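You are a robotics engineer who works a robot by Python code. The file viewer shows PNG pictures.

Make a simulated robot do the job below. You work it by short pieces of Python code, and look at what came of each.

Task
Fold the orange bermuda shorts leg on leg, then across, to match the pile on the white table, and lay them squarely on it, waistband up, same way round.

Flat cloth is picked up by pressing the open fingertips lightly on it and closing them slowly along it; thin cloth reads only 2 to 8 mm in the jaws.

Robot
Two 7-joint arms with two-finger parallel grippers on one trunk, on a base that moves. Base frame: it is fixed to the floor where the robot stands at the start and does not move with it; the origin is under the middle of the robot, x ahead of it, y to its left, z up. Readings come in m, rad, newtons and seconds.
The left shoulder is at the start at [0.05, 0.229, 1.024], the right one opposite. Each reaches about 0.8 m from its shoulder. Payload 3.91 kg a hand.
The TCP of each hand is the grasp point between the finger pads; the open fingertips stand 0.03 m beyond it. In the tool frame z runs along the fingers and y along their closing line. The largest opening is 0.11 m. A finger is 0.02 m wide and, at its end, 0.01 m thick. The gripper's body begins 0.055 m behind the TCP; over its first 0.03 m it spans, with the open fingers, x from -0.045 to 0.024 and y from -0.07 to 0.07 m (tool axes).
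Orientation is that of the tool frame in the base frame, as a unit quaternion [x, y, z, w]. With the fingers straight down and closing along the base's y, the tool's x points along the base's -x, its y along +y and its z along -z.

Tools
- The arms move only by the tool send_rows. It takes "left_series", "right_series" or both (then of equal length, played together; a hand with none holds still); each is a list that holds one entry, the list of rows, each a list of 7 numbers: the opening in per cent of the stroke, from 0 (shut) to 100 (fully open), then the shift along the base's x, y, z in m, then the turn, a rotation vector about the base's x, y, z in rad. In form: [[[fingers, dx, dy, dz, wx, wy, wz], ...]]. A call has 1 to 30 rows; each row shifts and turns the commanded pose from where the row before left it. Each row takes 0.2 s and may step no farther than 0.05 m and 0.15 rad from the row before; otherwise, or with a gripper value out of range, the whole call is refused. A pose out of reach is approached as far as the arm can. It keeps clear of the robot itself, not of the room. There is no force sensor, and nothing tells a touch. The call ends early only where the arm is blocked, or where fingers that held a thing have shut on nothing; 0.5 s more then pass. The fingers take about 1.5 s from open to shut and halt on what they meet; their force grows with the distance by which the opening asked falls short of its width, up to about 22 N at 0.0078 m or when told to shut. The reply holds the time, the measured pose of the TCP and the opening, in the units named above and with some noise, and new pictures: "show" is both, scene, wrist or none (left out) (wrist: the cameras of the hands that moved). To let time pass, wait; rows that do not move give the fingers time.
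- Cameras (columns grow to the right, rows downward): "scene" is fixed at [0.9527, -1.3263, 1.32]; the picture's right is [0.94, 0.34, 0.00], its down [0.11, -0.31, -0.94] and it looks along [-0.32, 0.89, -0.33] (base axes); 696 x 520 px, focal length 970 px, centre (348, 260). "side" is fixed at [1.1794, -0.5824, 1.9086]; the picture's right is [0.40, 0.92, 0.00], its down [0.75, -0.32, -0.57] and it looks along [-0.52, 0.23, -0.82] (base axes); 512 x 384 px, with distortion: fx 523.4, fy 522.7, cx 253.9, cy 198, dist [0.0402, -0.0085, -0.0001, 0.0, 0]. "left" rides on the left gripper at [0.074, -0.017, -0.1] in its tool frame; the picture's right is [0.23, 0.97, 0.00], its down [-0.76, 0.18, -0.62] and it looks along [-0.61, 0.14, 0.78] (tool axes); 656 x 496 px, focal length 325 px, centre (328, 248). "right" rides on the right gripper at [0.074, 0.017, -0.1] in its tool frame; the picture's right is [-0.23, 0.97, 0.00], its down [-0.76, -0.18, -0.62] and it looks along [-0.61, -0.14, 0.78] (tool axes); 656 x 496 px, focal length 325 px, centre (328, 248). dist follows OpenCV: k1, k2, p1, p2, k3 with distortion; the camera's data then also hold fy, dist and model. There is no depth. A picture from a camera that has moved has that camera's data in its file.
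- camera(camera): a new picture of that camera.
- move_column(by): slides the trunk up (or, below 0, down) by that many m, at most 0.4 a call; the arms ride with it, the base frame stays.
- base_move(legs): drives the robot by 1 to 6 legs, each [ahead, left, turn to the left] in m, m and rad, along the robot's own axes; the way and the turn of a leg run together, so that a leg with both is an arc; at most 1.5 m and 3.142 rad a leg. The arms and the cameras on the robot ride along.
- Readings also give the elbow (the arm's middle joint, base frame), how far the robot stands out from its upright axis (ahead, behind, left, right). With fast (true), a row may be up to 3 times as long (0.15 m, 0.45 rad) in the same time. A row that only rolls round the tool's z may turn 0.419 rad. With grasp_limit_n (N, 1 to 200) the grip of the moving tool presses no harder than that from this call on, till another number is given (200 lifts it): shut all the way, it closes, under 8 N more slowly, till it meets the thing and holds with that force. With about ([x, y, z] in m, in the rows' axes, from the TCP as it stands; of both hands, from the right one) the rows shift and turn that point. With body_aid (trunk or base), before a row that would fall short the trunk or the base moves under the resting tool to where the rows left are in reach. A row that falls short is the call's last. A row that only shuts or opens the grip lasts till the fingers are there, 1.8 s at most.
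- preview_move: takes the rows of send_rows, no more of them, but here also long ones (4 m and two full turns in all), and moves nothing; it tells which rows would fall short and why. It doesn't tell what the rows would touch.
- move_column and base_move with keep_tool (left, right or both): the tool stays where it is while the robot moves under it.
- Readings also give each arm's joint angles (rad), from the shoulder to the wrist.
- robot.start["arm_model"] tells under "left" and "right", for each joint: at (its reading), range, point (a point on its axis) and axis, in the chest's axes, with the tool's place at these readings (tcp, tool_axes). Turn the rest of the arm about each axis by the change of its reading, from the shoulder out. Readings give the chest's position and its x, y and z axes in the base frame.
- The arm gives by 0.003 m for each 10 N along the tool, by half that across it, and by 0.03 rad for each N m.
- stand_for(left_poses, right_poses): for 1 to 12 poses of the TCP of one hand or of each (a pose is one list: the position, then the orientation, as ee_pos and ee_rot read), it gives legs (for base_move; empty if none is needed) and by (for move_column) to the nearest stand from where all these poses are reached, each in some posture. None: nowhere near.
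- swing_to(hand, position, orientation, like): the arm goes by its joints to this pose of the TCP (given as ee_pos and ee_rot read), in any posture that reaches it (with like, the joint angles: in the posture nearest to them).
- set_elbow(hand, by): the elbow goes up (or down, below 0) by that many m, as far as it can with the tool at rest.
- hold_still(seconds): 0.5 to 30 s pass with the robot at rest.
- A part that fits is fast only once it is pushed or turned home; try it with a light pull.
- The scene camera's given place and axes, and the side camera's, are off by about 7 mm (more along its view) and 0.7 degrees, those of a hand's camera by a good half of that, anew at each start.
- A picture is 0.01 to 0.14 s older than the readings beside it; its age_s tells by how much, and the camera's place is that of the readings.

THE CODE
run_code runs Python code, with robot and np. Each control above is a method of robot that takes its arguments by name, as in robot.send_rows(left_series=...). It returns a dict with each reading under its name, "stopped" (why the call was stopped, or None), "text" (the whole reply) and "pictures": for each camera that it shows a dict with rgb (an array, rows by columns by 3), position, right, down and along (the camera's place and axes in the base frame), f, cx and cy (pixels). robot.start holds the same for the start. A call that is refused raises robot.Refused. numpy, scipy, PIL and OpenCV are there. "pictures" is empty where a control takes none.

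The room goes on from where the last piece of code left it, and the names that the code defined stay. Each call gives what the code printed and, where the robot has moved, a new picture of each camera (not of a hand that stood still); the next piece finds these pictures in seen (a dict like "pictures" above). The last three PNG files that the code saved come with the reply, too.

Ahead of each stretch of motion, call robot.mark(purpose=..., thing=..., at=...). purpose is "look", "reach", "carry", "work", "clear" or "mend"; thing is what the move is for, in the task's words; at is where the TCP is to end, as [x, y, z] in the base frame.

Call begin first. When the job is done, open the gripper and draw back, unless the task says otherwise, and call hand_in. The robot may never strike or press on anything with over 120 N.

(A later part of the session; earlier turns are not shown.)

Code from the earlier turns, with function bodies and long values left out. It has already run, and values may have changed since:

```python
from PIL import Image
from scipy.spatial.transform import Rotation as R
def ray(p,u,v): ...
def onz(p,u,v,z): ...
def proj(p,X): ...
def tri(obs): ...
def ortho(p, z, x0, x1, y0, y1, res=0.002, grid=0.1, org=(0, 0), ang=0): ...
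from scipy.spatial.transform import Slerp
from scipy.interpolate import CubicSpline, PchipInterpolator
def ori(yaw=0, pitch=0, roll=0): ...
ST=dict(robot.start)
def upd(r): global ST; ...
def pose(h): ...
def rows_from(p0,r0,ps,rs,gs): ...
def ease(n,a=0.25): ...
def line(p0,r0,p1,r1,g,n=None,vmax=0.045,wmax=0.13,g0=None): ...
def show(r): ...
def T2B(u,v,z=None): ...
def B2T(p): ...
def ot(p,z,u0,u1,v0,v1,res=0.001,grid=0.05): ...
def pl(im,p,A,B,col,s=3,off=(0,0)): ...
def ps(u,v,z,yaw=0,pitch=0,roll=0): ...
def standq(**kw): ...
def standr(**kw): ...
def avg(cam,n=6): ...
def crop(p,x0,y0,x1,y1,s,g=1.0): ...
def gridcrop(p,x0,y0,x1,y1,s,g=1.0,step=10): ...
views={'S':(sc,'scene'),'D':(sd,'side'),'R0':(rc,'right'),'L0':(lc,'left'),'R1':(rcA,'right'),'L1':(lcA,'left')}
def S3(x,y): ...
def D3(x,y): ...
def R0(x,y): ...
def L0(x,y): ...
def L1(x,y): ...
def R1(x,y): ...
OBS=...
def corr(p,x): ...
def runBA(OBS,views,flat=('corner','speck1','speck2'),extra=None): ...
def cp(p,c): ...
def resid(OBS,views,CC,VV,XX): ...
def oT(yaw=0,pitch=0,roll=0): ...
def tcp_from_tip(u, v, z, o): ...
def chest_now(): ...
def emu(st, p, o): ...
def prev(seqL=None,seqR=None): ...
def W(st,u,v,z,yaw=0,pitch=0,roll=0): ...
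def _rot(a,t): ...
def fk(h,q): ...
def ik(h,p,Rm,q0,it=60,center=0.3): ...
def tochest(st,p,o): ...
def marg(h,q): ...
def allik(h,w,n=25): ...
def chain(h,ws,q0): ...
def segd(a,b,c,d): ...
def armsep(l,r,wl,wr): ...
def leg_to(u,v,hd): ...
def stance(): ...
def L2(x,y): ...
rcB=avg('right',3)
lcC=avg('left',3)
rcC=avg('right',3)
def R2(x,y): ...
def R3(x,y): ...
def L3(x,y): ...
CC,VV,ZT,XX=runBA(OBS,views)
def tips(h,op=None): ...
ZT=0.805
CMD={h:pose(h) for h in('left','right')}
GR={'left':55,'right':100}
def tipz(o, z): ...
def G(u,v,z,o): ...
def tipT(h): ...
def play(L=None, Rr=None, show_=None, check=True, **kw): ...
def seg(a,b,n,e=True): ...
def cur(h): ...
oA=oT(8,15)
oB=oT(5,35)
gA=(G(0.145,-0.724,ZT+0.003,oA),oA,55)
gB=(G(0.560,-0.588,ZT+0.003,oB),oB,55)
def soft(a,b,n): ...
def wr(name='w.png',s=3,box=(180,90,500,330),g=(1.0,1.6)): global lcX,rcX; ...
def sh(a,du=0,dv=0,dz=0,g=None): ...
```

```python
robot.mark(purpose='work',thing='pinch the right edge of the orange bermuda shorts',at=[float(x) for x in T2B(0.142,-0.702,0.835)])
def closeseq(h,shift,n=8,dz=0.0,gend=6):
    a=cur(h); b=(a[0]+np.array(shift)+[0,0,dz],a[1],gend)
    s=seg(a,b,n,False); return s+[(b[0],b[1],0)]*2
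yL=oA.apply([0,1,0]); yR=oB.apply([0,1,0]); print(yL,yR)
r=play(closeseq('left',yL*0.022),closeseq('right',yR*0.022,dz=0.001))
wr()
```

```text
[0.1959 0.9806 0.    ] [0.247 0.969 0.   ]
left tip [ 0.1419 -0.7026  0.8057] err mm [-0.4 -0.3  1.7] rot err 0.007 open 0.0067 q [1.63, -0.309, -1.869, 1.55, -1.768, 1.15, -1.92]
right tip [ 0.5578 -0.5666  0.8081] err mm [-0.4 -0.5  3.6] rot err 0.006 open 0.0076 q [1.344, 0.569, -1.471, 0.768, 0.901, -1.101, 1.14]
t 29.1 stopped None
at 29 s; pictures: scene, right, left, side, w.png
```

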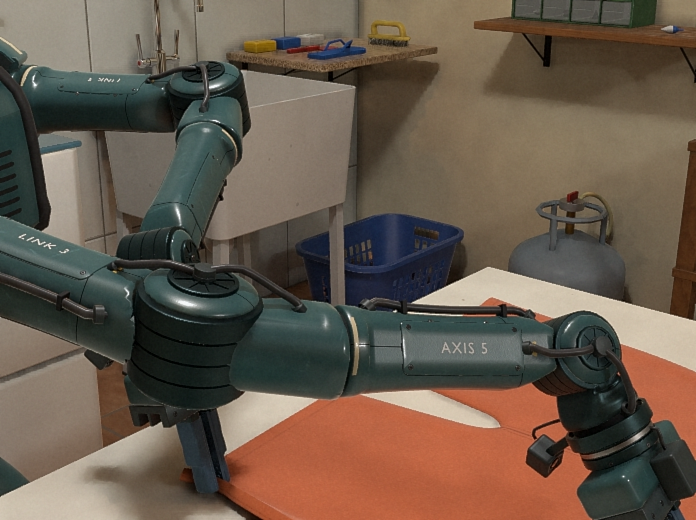

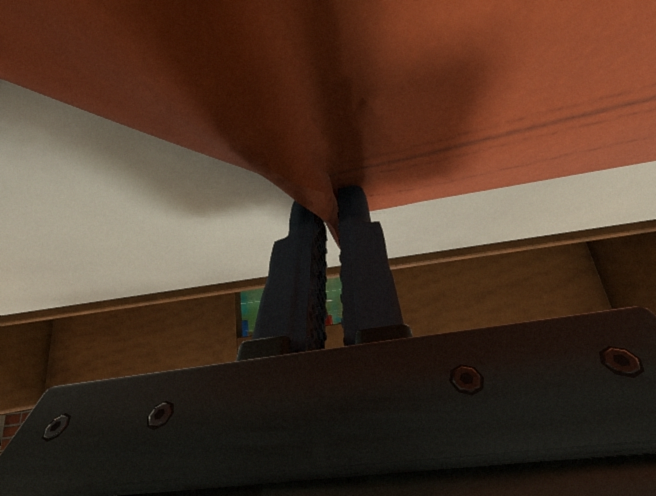

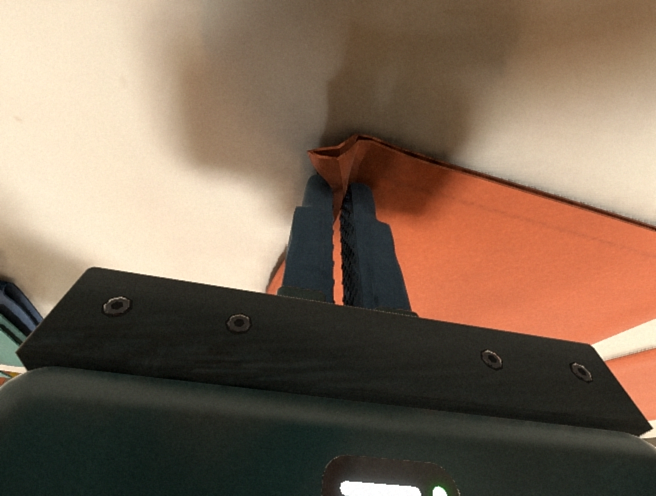

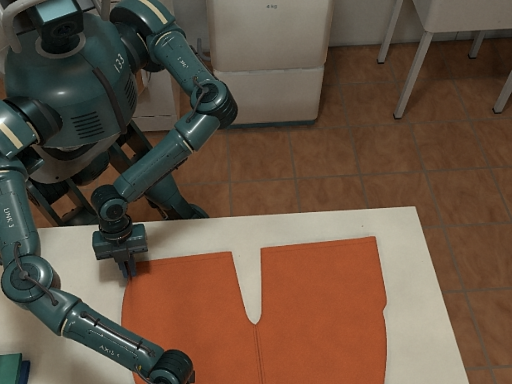

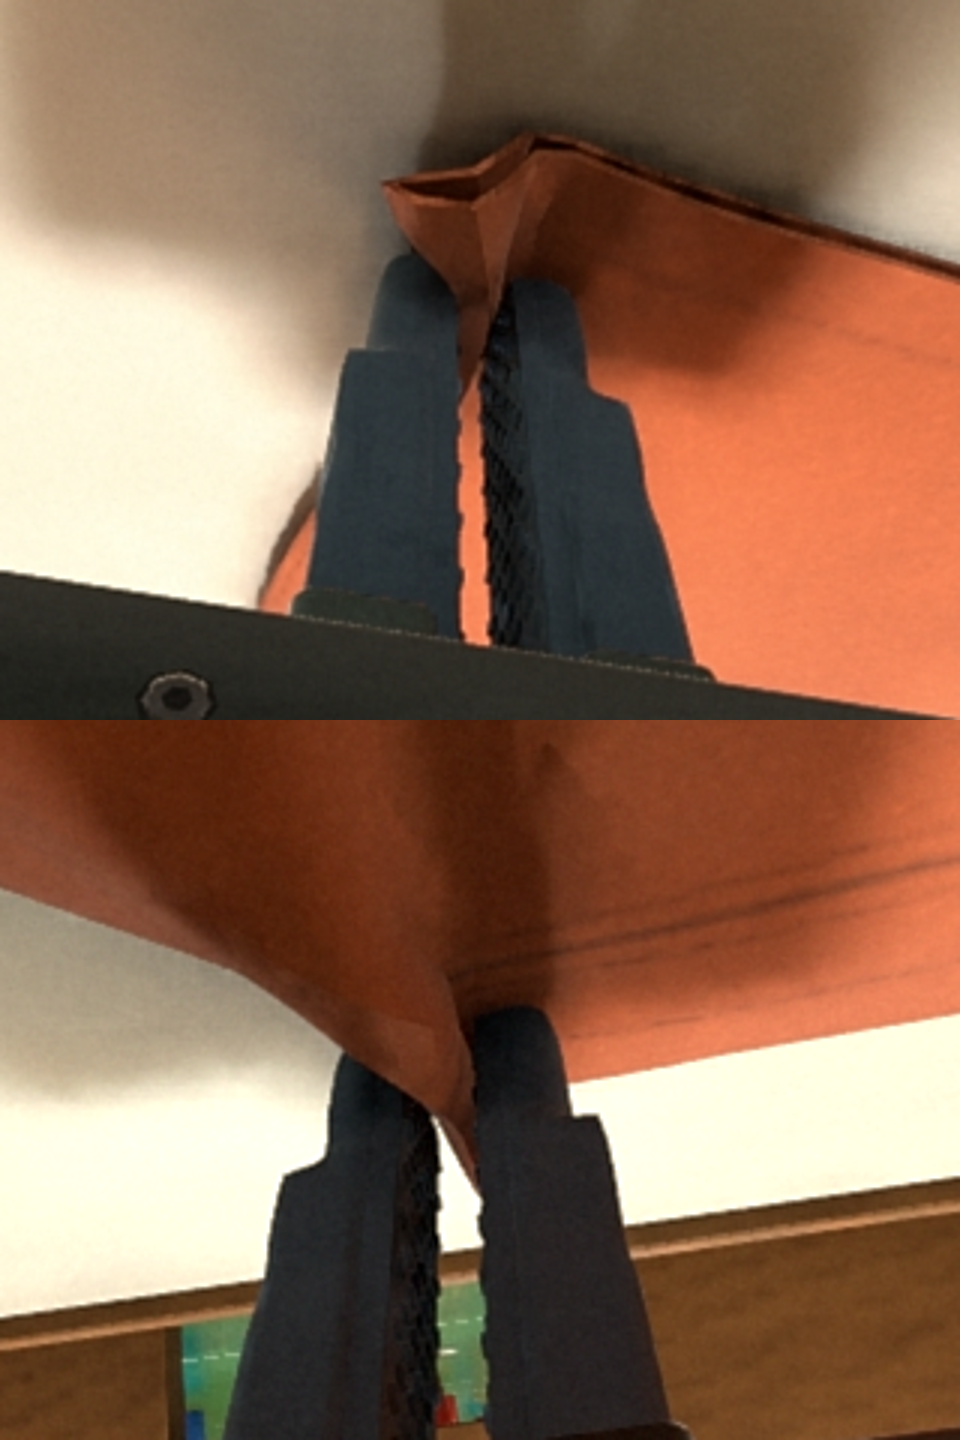

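```python
SA=np.radians(3.2); C0=np.array([0.0935,-0.429])
def ab2T(a,b): return C0+a*np.array([np.cos(SA),np.sin(SA)])+b*np.array([-np.sin(SA),np.cos(SA)])
def T2ab(p): d=np.array(p[:2])-C0; return np.array([d@[np.cos(SA),np.sin(SA)],d@[-np.sin(SA),np.cos(SA)]])
print(T2ab(tipT('left')),T2ab(tipT('right')))
def K(a,b,h,o,g=0): return (G(*ab2T(a,b),ZT+h,o),o,g)
def spl(keys,n,e=True,ts=None):
    P_=np.array([k[0] for k in keys])
    if ts is None:
        d=np.linalg.norm(np.diff(P_,axis=0),axis=1)+1e-4; ts=np.r_[0,np.cumsum(d)]
    ts=np.array(ts,float)/ts[-1]
    f=PchipInterpolator(ts,P_); sl=Slerp(ts,R.concatenate([k[1] for k in keys])); gs=[k[2] for k in keys]
    s=np.clip(ease(n) if e else np.arange(1,n+1)/n,0,1)
    return [(f(x),sl(x),float(np.interp(x,ts,gs))) for x in s]
L=spl([cur('left'),K(0.034,-0.264,0.06,oT(7,15)),K(0.037,-0.22,0.14,oT(6,15)),K(0.040,-0.147,0.203,oT(5,15))],10,ts=[0,.27,.63,1])
Rr=spl([cur('right'),K(0.456,-0.159,0.03,oT(5,35)),K(0.455,-0.150,0.064,oT(4.5,35)),K(0.454,-0.138,0.092,oT(4,35))],10,ts=[0,.27,.63,1])
robot.mark(purpose='work',thing='fold the right leg of the orange bermuda shorts onto the left leg',at=[float(x) for x in L[-1][0]])
r=play(L,Rr)
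```

```text
[ 0.033  -0.2759] [ 0.4559 -0.1633]
left tip [ 0.1419 -0.5734  1.0087] err mm [0.3 0.1 0.7] rot err 0.006 open 0.0046 q [1.89, 0.035, -1.529, 1.529, -1.431, 1.438, -2.388]
right tip [ 0.5545 -0.542   0.8973] err mm [-0.2 -0.6  0.3] rot err 0.008 open 0.0078 q [1.487, 0.504, -1.415, 0.721, 0.909, -1.267, 1.061]
t 31.6 stopped None
at 32 s; pictures: scene, right, left, side
```

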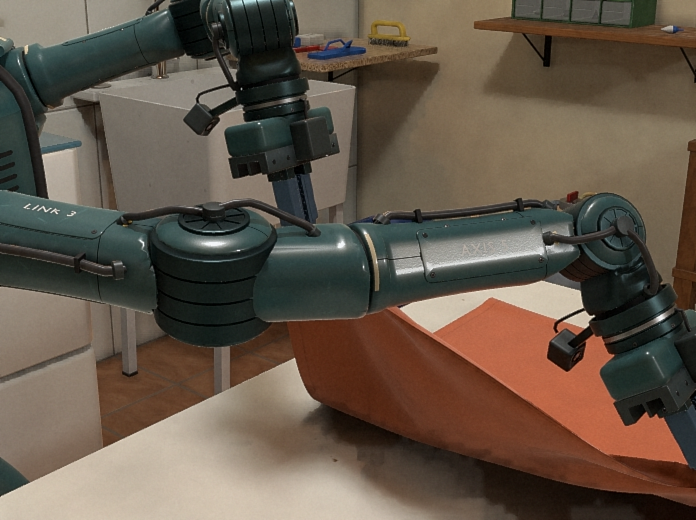

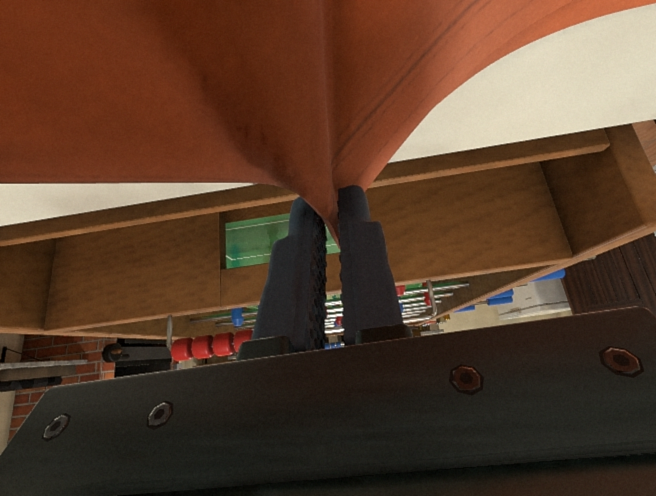

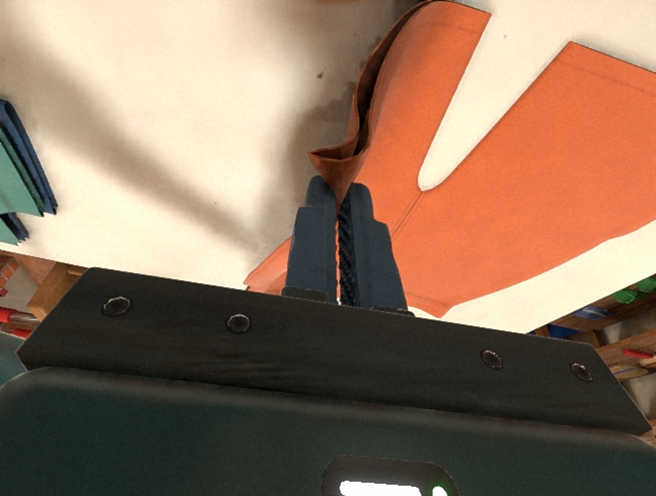

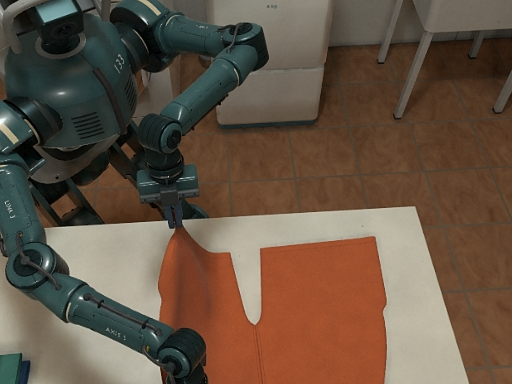

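```python
st=stance(); print(st)
lg=leg_to(st[0]-0.002,st[1]+0.285,st[2]); lg[2]=0.0; print(lg)
robot.mark(purpose='work',thing='fold the right leg of the orange bermuda shorts onto the left leg',at=[float(x) for x in sh(cur('left'),dv=0.285)[0]])
r=upd(robot.base_move(legs=[lg])); show(r); print(stance())
CMD={h:pose(h) for h in('left','right')}
print(T2ab(tipT('left')),T2ab(tipT('right')))
```

```text
(np.float64(-0.22423247755922765), np.float64(-0.8146972726158167), np.float64(48.92833851498129), np.float64(1.1003))
[0.21354419997326013, 0.1887534758826453, 0.0]
{'stopped': None, 't': 34.4, 'left_ee_pos': [0.6875, -0.2309, 1.0404], 'left_ee_rot': [0.128, 0.983, -0.018, 0.13], 'left_opening': 0.0046, 'right_ee_pos': [1.0777, -0.3372, 0.9273], 'right_ee_rot': [0.125, 0.945, -0.042, 0.298], 'right_opening': 0.0078, 'robot x, y, heading': [0.2674, -0.3366, 0.508], 'stands out': [0.74, 0.3, 0.3, 0.43], 'chest position': [0.2693, -0.3378, 1.1002]}
(np.float64(-0.22612240146311094), np.float64(-0.5303413896317689), np.float64(48.64620581283404), np.float64(1.1002))
[0.0552 0.1354] [0.469  0.1416]
at 34 s; pictures: scene, right, left, side
```

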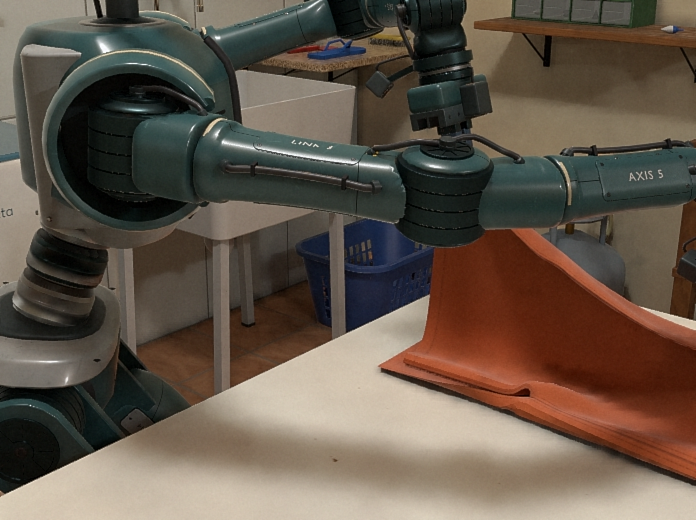

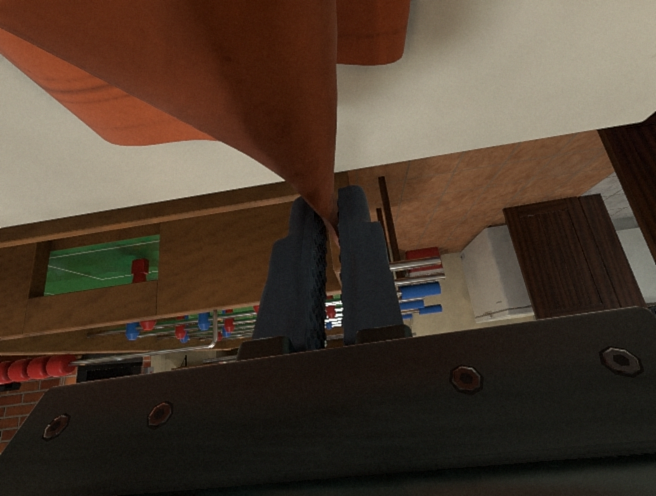

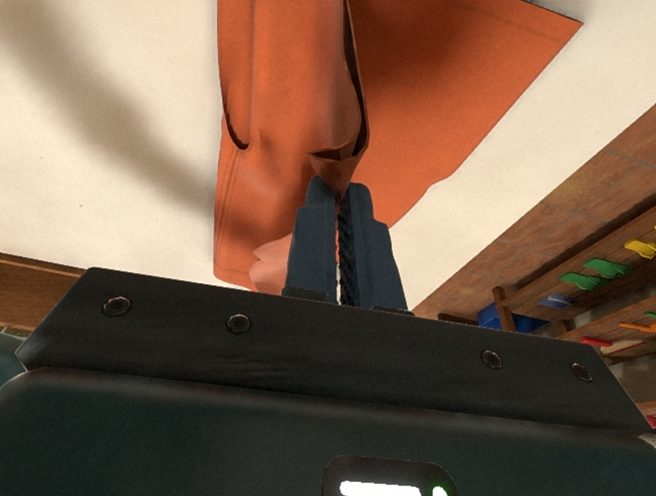

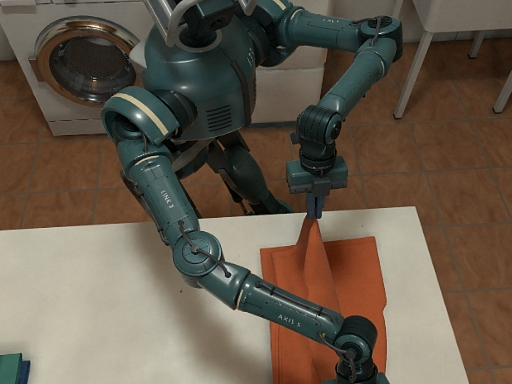

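```python
scX=avg('scene',3); sdX=avg('side',3); lcX=avg('left',2); rcX=avg('right',2)
Image.fromarray(crop(scX,360,210,696,500,4,1.3)).save('c1.png')
Image.fromarray(np.hstack([ot(cp(sdX,'side'),ZT+0.008,0.0,0.65,-0.5,-0.05,0.0007,0.05),ot(cp(lcX,'left'),ZT+0.008,0.0,0.65,-0.5,-0.05,0.0007,0.05)])).save('c2.png')
Image.fromarray(crop(lcX,170,0,450,310,4,1.0)).save('c3.png')
q=cp(rcX,'right')
for uv in [(403,60),(410,0),(337,64),(113,146),(0,57)]: print(uv,B2T(onz(q,*uv,ZT+0.008)))
```

```text
(403, 60) [ 0.5713 -0.2103  0.813 ]
(410, 0) [ 0.538  -0.2103  0.813 ]
(337, 64) [ 0.5649 -0.2471  0.813 ]
(113, 146) [ 0.5936 -0.4023  0.813 ]
(0, 57) [ 0.5228 -0.4016  0.813 ]
at 35 s; pictures: c1.png, c2.png, c3.png
```

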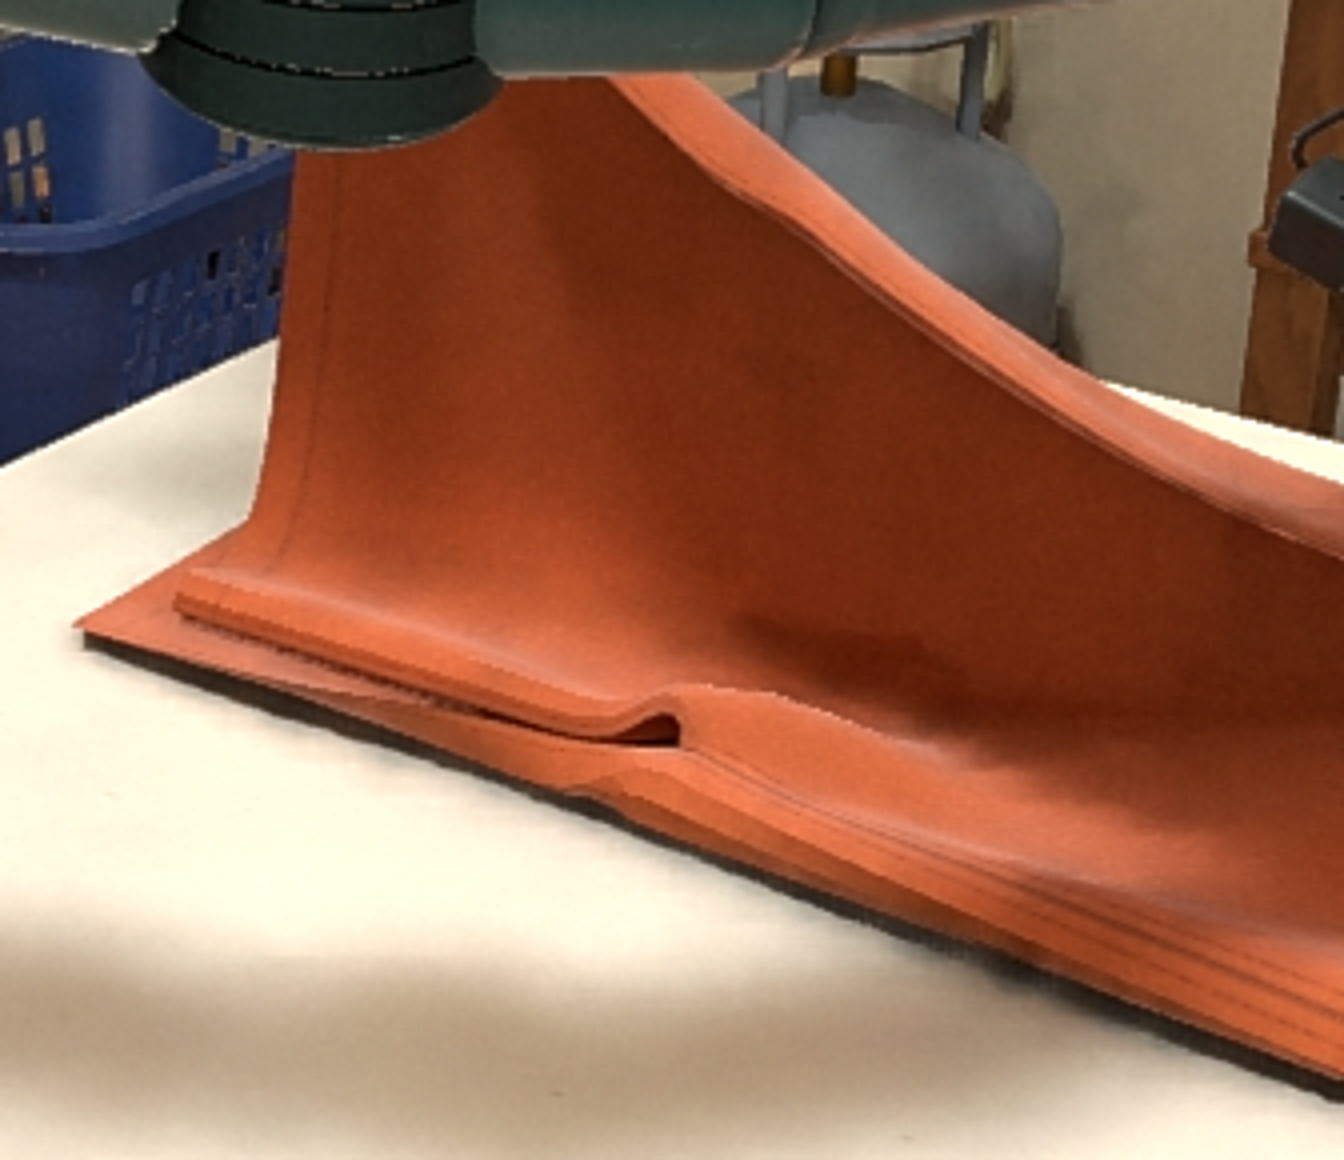

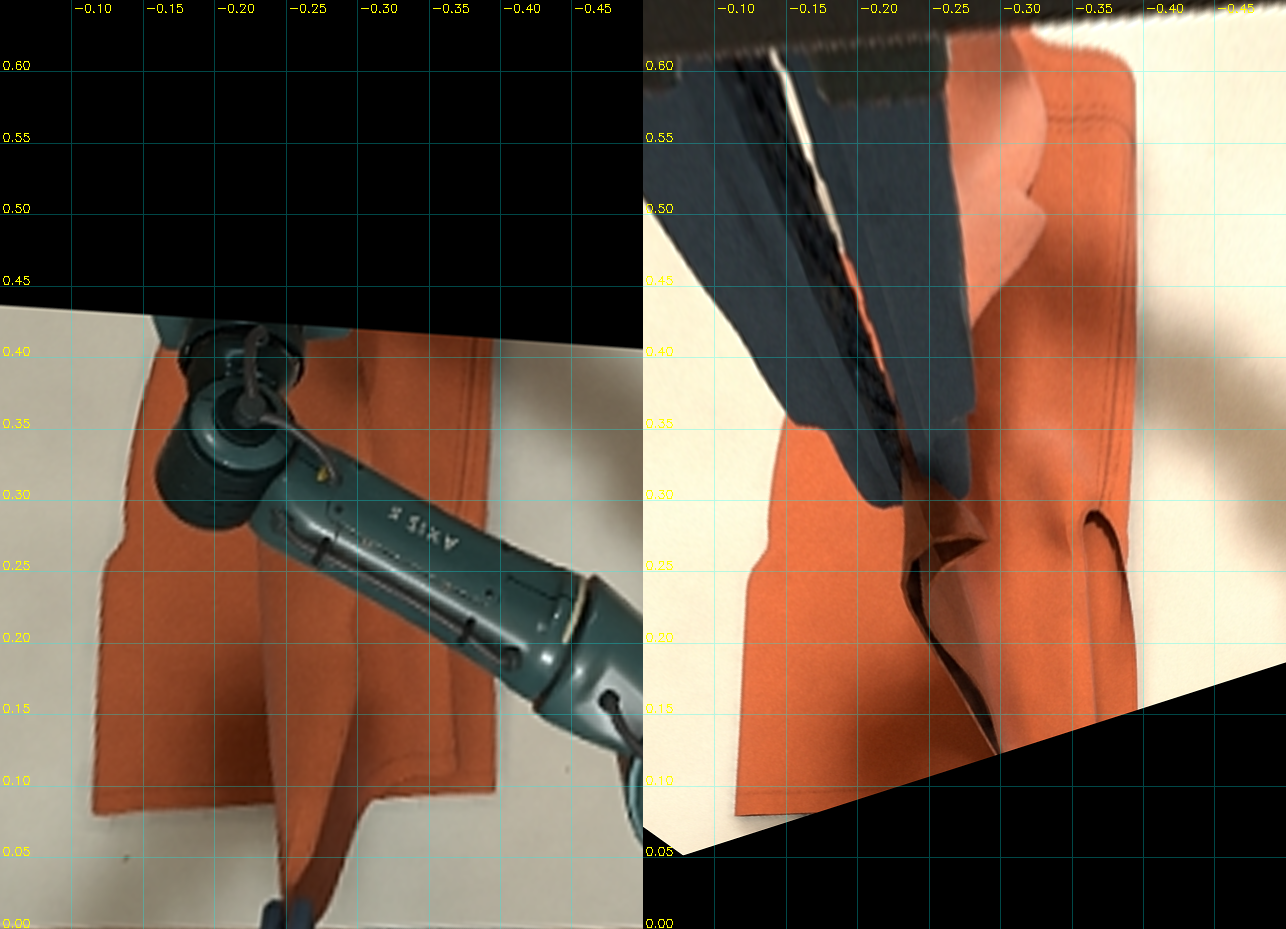

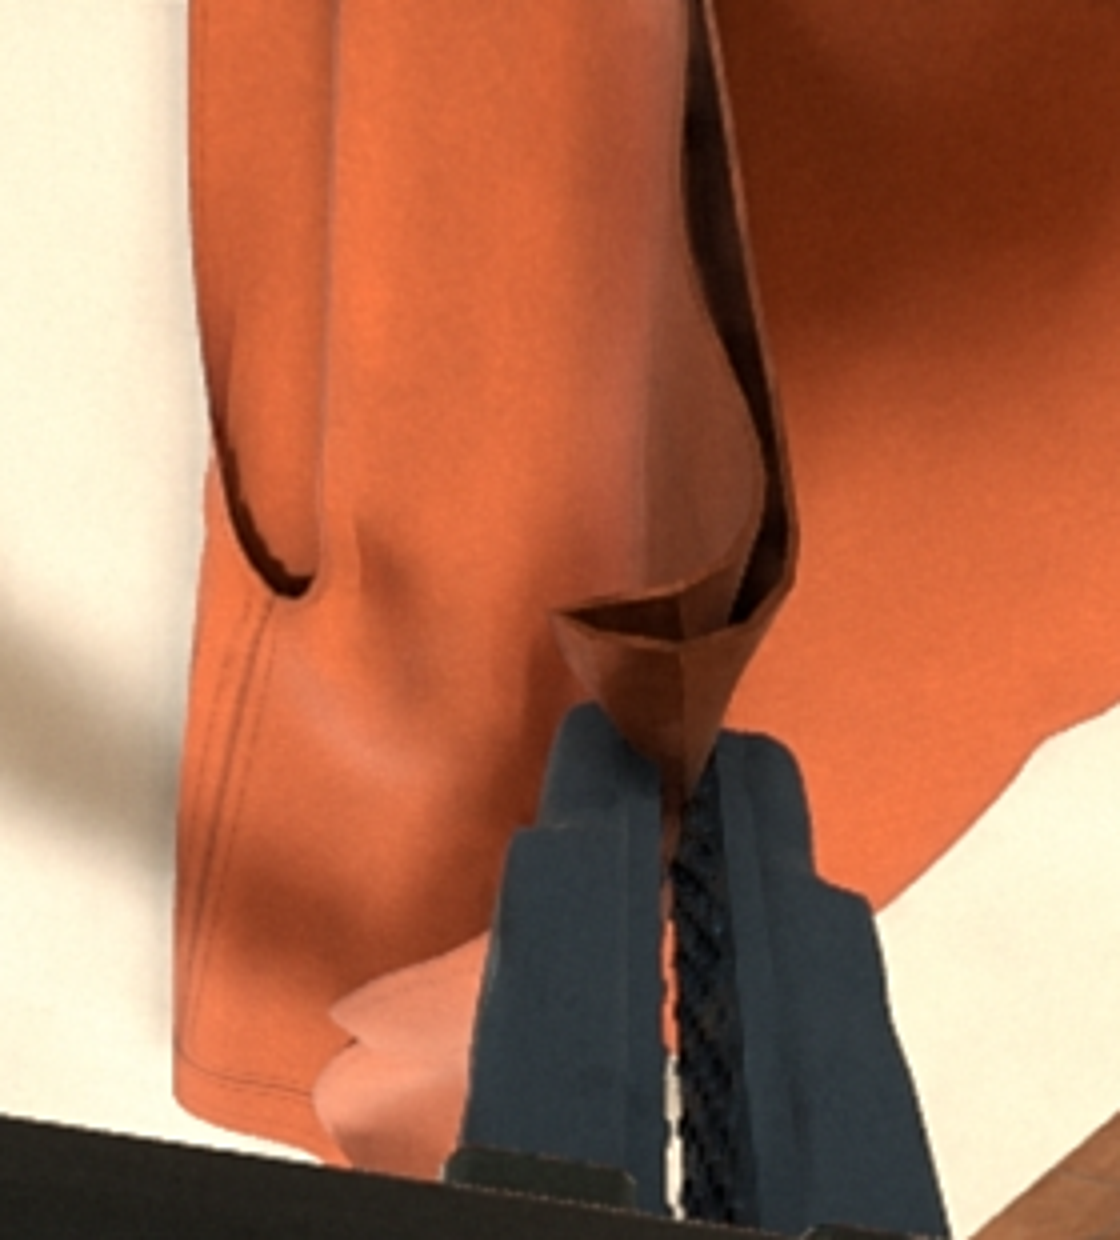

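```python
L=spl([cur('left'),K(0.045,0.095,0.25,oT(4,15)),K(0.037,0.035,0.272,oT(3,15))],6)
Rr=spl([cur('right'),K(0.461,0.098,0.135,oT(3.5,35)),K(0.455,0.035,0.155,oT(3,35))],6)
robot.mark(purpose='mend',thing='centre fold of the orange bermuda shorts',at=[float(x) for x in L[-1][0]])
r=play(L,Rr)
scX=avg('scene',2); lcX=avg('left',2); sdX=avg('side',2)
Image.fromarray(crop(scX,360,160,696,500,3,1.3)).save('c1.png')
Image.fromarray(np.hstack([ot(cp(sdX,'side'),ZT+0.008,0.0,0.65,-0.5,-0.05,0.0007,0.05),ot(cp(lcX,'left'),ZT+0.008,0.0,0.65,-0.5,-0.05,0.0007,0.05)])).save('c2.png')
```

```text
left tip [ 0.1288 -0.3919  1.0769] err mm [ 0.2 -0.2 -0.1] rot err 0.009 open 0.0046 q [2.047, -0.155, -1.391, 1.468, -1.318, 1.541, -2.244]
right tip [ 0.5457 -0.3681  0.9605] err mm [0.  0.5 0.5] rot err 0.004 open 0.0078 q [1.529, 0.908, -1.346, 1.253, 0.937, -1.466, 1.112]
t 36.8 stopped None
at 38 s; pictures: scene, right, left, side, c1.png, c2.png
```

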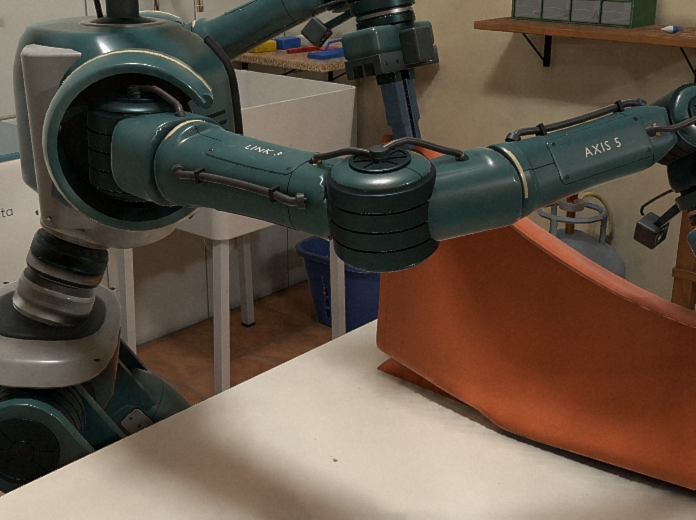

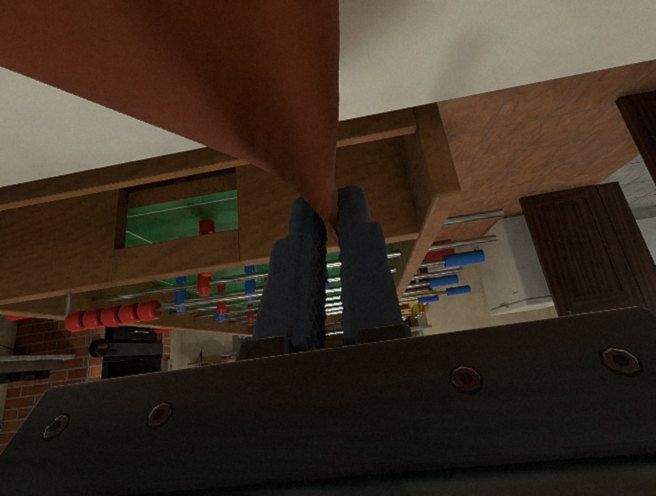

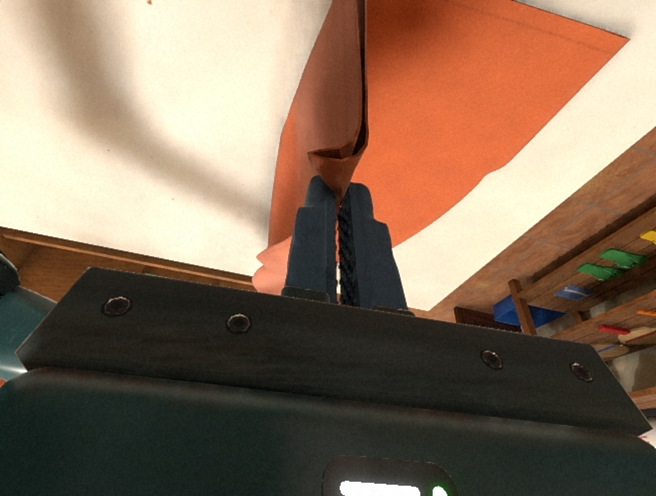

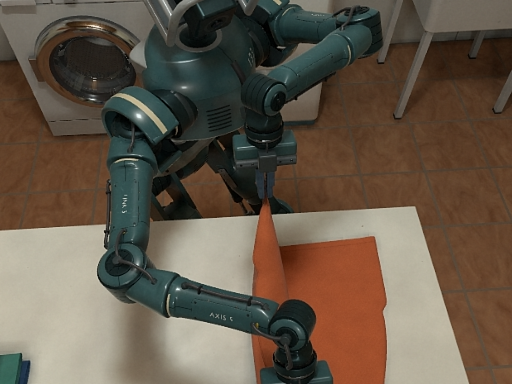

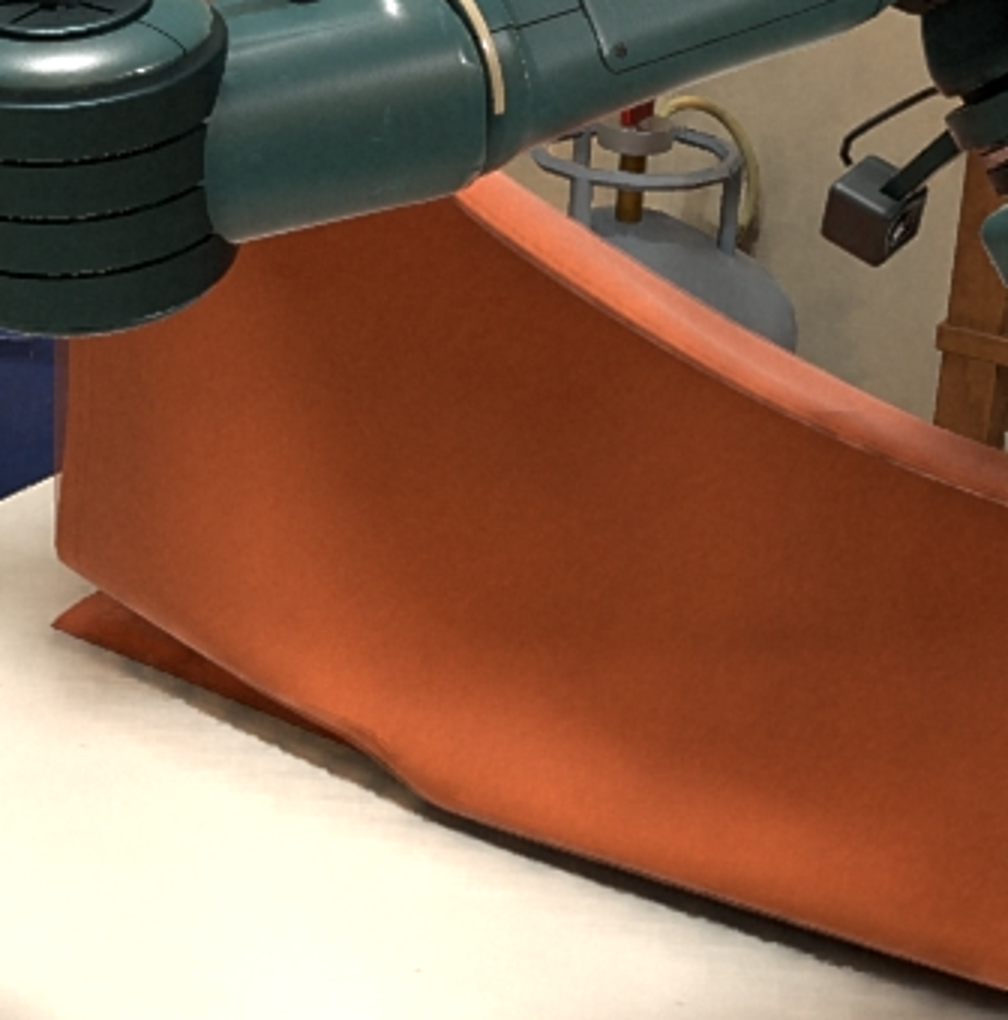

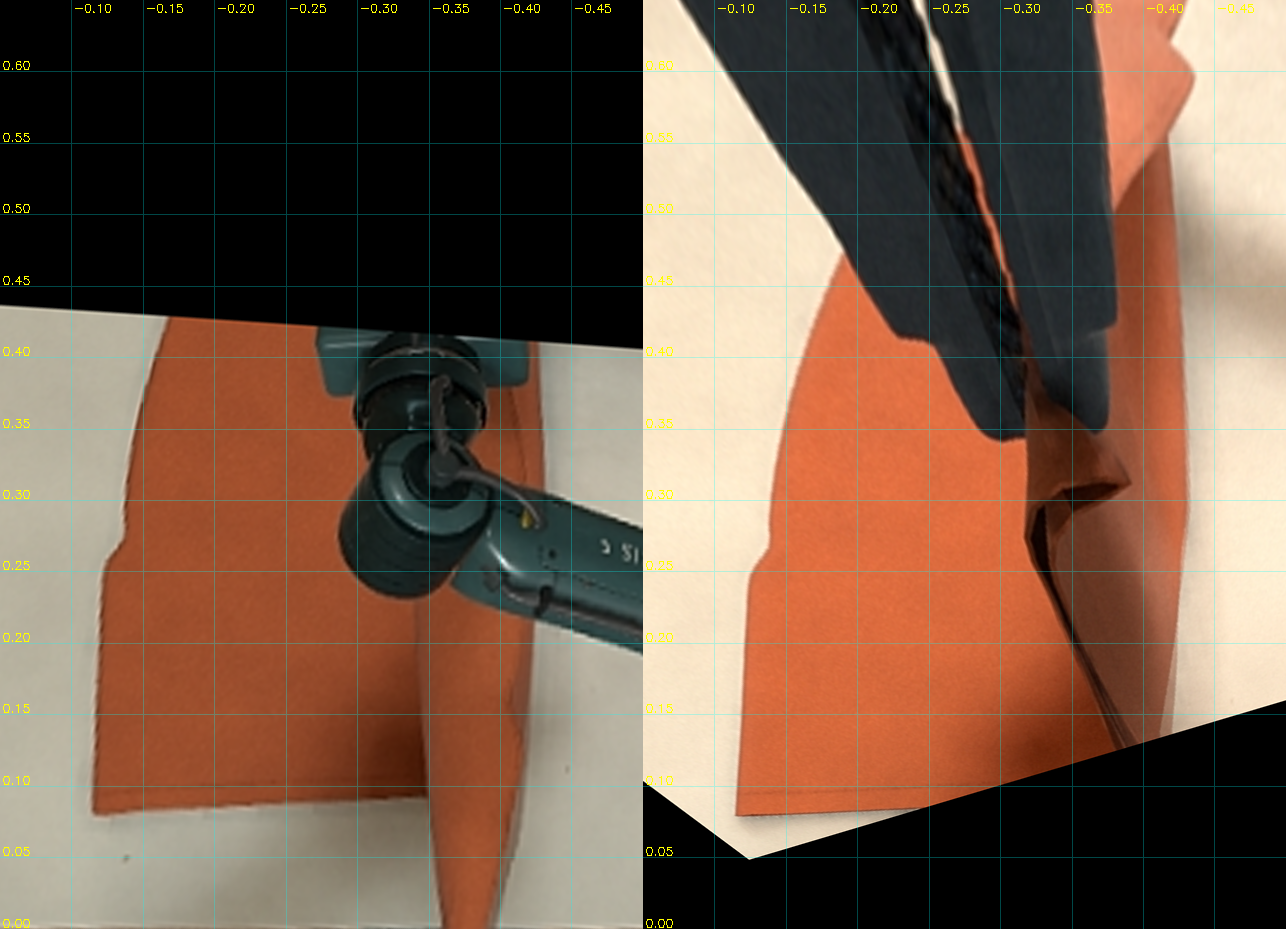

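```python
for rl,rr in ((-20,-15),(-15,-10),(-15,-5),(-10,-5),(-10,0),(0,0)):
    L=spl([cur('left'),K(0.036,0.058,0.232,oT(2,15,rl*.2)),K(0.035,0.11,0.18,oT(1,15,rl*.45)),K(0.034,0.195,0.095,oT(0,15,rl*.8)),K(0.033,0.270,0.020,oT(-1,15,rl))],14,ts=[0,.14,.36,.7,1])
    Rr=spl([cur('right'),K(0.455,0.048,0.135,oT(3,35,rr*.2)),K(0.455,0.075,0.107,oT(2.5,35,rr*.45)),K(0.456,0.118,0.06,oT(2,35,rr*.8)),K(0.456,0.153,0.020,oT(2,35,rr))],14,ts=[0,.14,.36,.7,1])
    st=stance()
    cl=chain('left',[(st,x[0],x[1]) for x in L+[sh(L[-1],dv=0.03,dz=0.04)]],ST['left_joint angles']); cr=chain('right',[(st,x[0],x[1]) for x in Rr+[sh(Rr[-1],du=-0.02,dv=0.02,dz=0.04)]],ST['right_joint angles'])
    print(rl,rr,cl[-2][0].round(2),cl[-1][0].round(2),cr[-2][0].round(2),cr[-1][0].round(2))
    ser={h+'_series':[rows_from(*CMD[h],[s[0] for s in sq],[s[1] for s in sq],[s[2] for s in sq])] for h,sq in(('left',L),('right',Rr))}
    print('   ',robot.preview_move(**ser)['text'])
```

```text
-20 -15 [ 1.27  0.35 -1.34  1.34 -1.54  1.35 -3.  ] [ 1.31  0.34 -1.24  1.27 -1.53  1.47 -3.  ] [ 1.38  0.27 -1.43  0.44  0.73 -1.37  1.17] [ 1.45  0.22 -1.42  0.44  0.74 -1.44  1.16]
    left hand would fall short: row 12, 13, 14 (row 12: joint 7 at its end (1 is at the shoulder); short by 0.005 m and 0.0 rad; another posture of the arm reaches the last pose; with body_aid the robot looks for a place from which the rows are in reach)
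right hand would fall short: row 11, 12, 13, 14 (row 11: the arm is stretched; short by 0.004 m and 0.0 rad; no clear posture reaches the last pose from here; it does with the base 0.1 m ahead and 0.0 to the left; it does with the tool turned by [0.122, -0.419, 0.297] rad about the base axes; with body_aid the robot looks for a place from which the rows are in reach)
-15 -10 [ 1.35  0.36 -1.47  1.41 -1.55  1.27 -3.  ] [ 1.38  0.37 -1.36  1.34 -1.53  1.39 -3.  ] [ 1.41  0.12 -1.3   0.09  0.7  -1.17  1.  ] [ 1.47  0.09 -1.28  0.13  0.68 -1.27  1.02]
    left hand would fall short: row 14 (row 14: joint 7 at its end (1 is at the shoulder); short by 0.009 m and 0.0 rad; another posture of the arm reaches the last pose; with body_aid the robot looks for a place from which the rows are in reach)
right hand would fall short: row 13, 14 (row 13: joint 4 at its end (1 is at the shoulder); short by 0.004 m and 0.0 rad; the last pose is in reach with the trunk moved by -0.05 m; with body_aid the robot looks for a place from which the rows are in reach)
-15 -5 [ 1.35  0.36 -1.47  1.41 -1.55  1.27 -3.  ] [ 1.38  0.37 -1.36  1.34 -1.53  1.39 -3.  ] [ 1.37  0.31 -1.33  0.46  0.75 -1.22  1.11] [ 1.42  0.31 -1.33  0.54  0.75 -1.34  1.14]
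    left hand would fall short: row 14 (row 14: joint 7 at its end (1 is at the shoulder); short by 0.009 m and 0.0 rad; another posture of the arm reaches the last pose; with body_aid the robot looks for a place from which the rows are in reach)
-10 -5 [ 1.44  0.36 -1.58  1.46 -1.57  1.21 -2.95] [ 1.46  0.38 -1.48  1.4  -1.54  1.32 -3.  ] [ 1.37  0.31 -1.33  0.46  0.75 -1.22  1.11] [ 1.42  0.31 -1.33  0.54  0.75 -1.34  1.14]
    every row is in reach
-10 0 [ 1.44  0.36 -1.58  1.46 -1.57  1.21 -2.95] [ 1.46  0.38 -1.48  1.4  -1.54  1.32 -3.  ] [ 1.34  0.43 -1.32  0.66  0.77 -1.2   1.15] [ 1.4   0.42 -1.32  0.72  0.78 -1.31  1.18]
    every row is in reach
0 0 [ 1.57  0.32 -1.76  1.56 -1.67  1.14 -2.74] [ 1.61  0.36 -1.69  1.51 -1.61  1.22 -2.84] [ 1.34  0.43 -1.32  0.66  0.77 -1.2   1.15] [ 1.4   0.42 -1.32  0.72  0.78 -1.31  1.18]
    every row is in reach
at 39 s; pictures: scene, side
```

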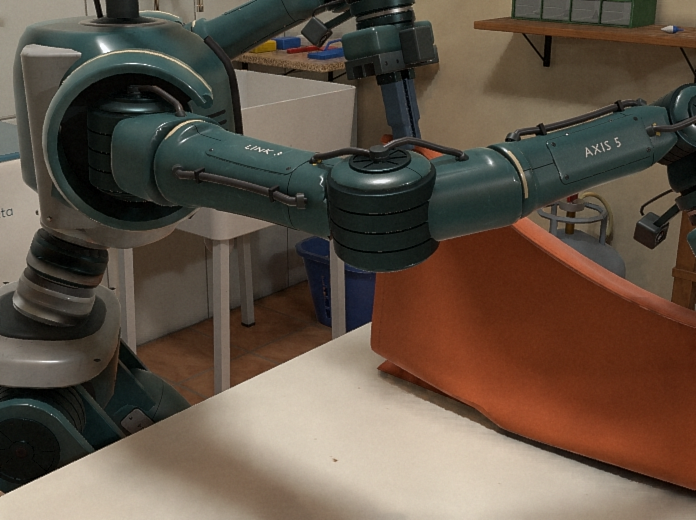

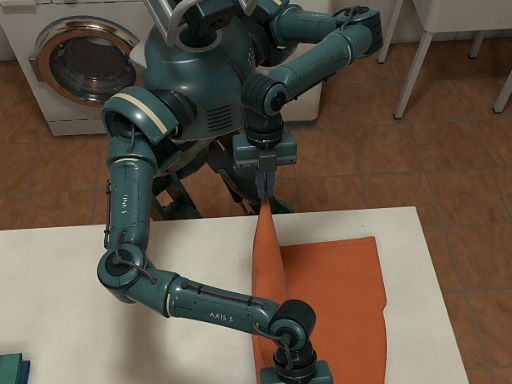

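```python
rl,rr=-8,-3
L=spl([cur('left'),K(0.036,0.058,0.232,oT(2,15,rl*.2)),K(0.035,0.11,0.18,oT(1,15,rl*.45)),K(0.034,0.195,0.095,oT(0,15,rl*.8)),K(0.033,0.270,0.020,oT(0,15,rl))],14,ts=[0,.14,.36,.7,1])
Rr=spl([cur('right'),K(0.455,0.048,0.135,oT(3,35,rr*.2)),K(0.455,0.075,0.107,oT(2.5,35,rr*.45)),K(0.456,0.118,0.06,oT(2,35,rr*.8)),K(0.456,0.153,0.020,oT(2,35,rr))],14,ts=[0,.14,.36,.7,1])
robot.mark(purpose='work',thing='lay the right leg of the orange bermuda shorts on the left leg',at=[float(x) for x in L[-1][0]])
r=play(L,Rr)
scX=avg('scene',2); lcX=avg('left',2); sdX=avg('side',2)
Image.fromarray(crop(scX,360,240,696,520,4,1.3)).save('c1.png')
Image.fromarray(np.hstack([ot(cp(sdX,'side'),ZT+0.008,0.0,0.65,-0.5,-0.05,0.0007,0.05),ot(cp(lcX,'left'),ZT+0.008,0.0,0.65,-0.5,-0.05,0.0007,0.05)])).save('c2.png')
```

```text
left tip [ 0.1112 -0.157   0.8246] err mm [-0.1  0.4 -0.4] rot err 0.009 open 0.0046 q [1.51, 0.353, -1.681, 1.492, -1.562, 1.148, -2.876]
right tip [ 0.5396 -0.2503  0.8256] err mm [-0.5  0.6  0.6] rot err 0.003 open 0.0078 q [1.384, 0.375, -1.431, 0.56, 0.84, -1.204, 1.148]
t 42.2 stopped None
at 43 s; pictures: scene, right, left, side, c1.png, c2.png
```

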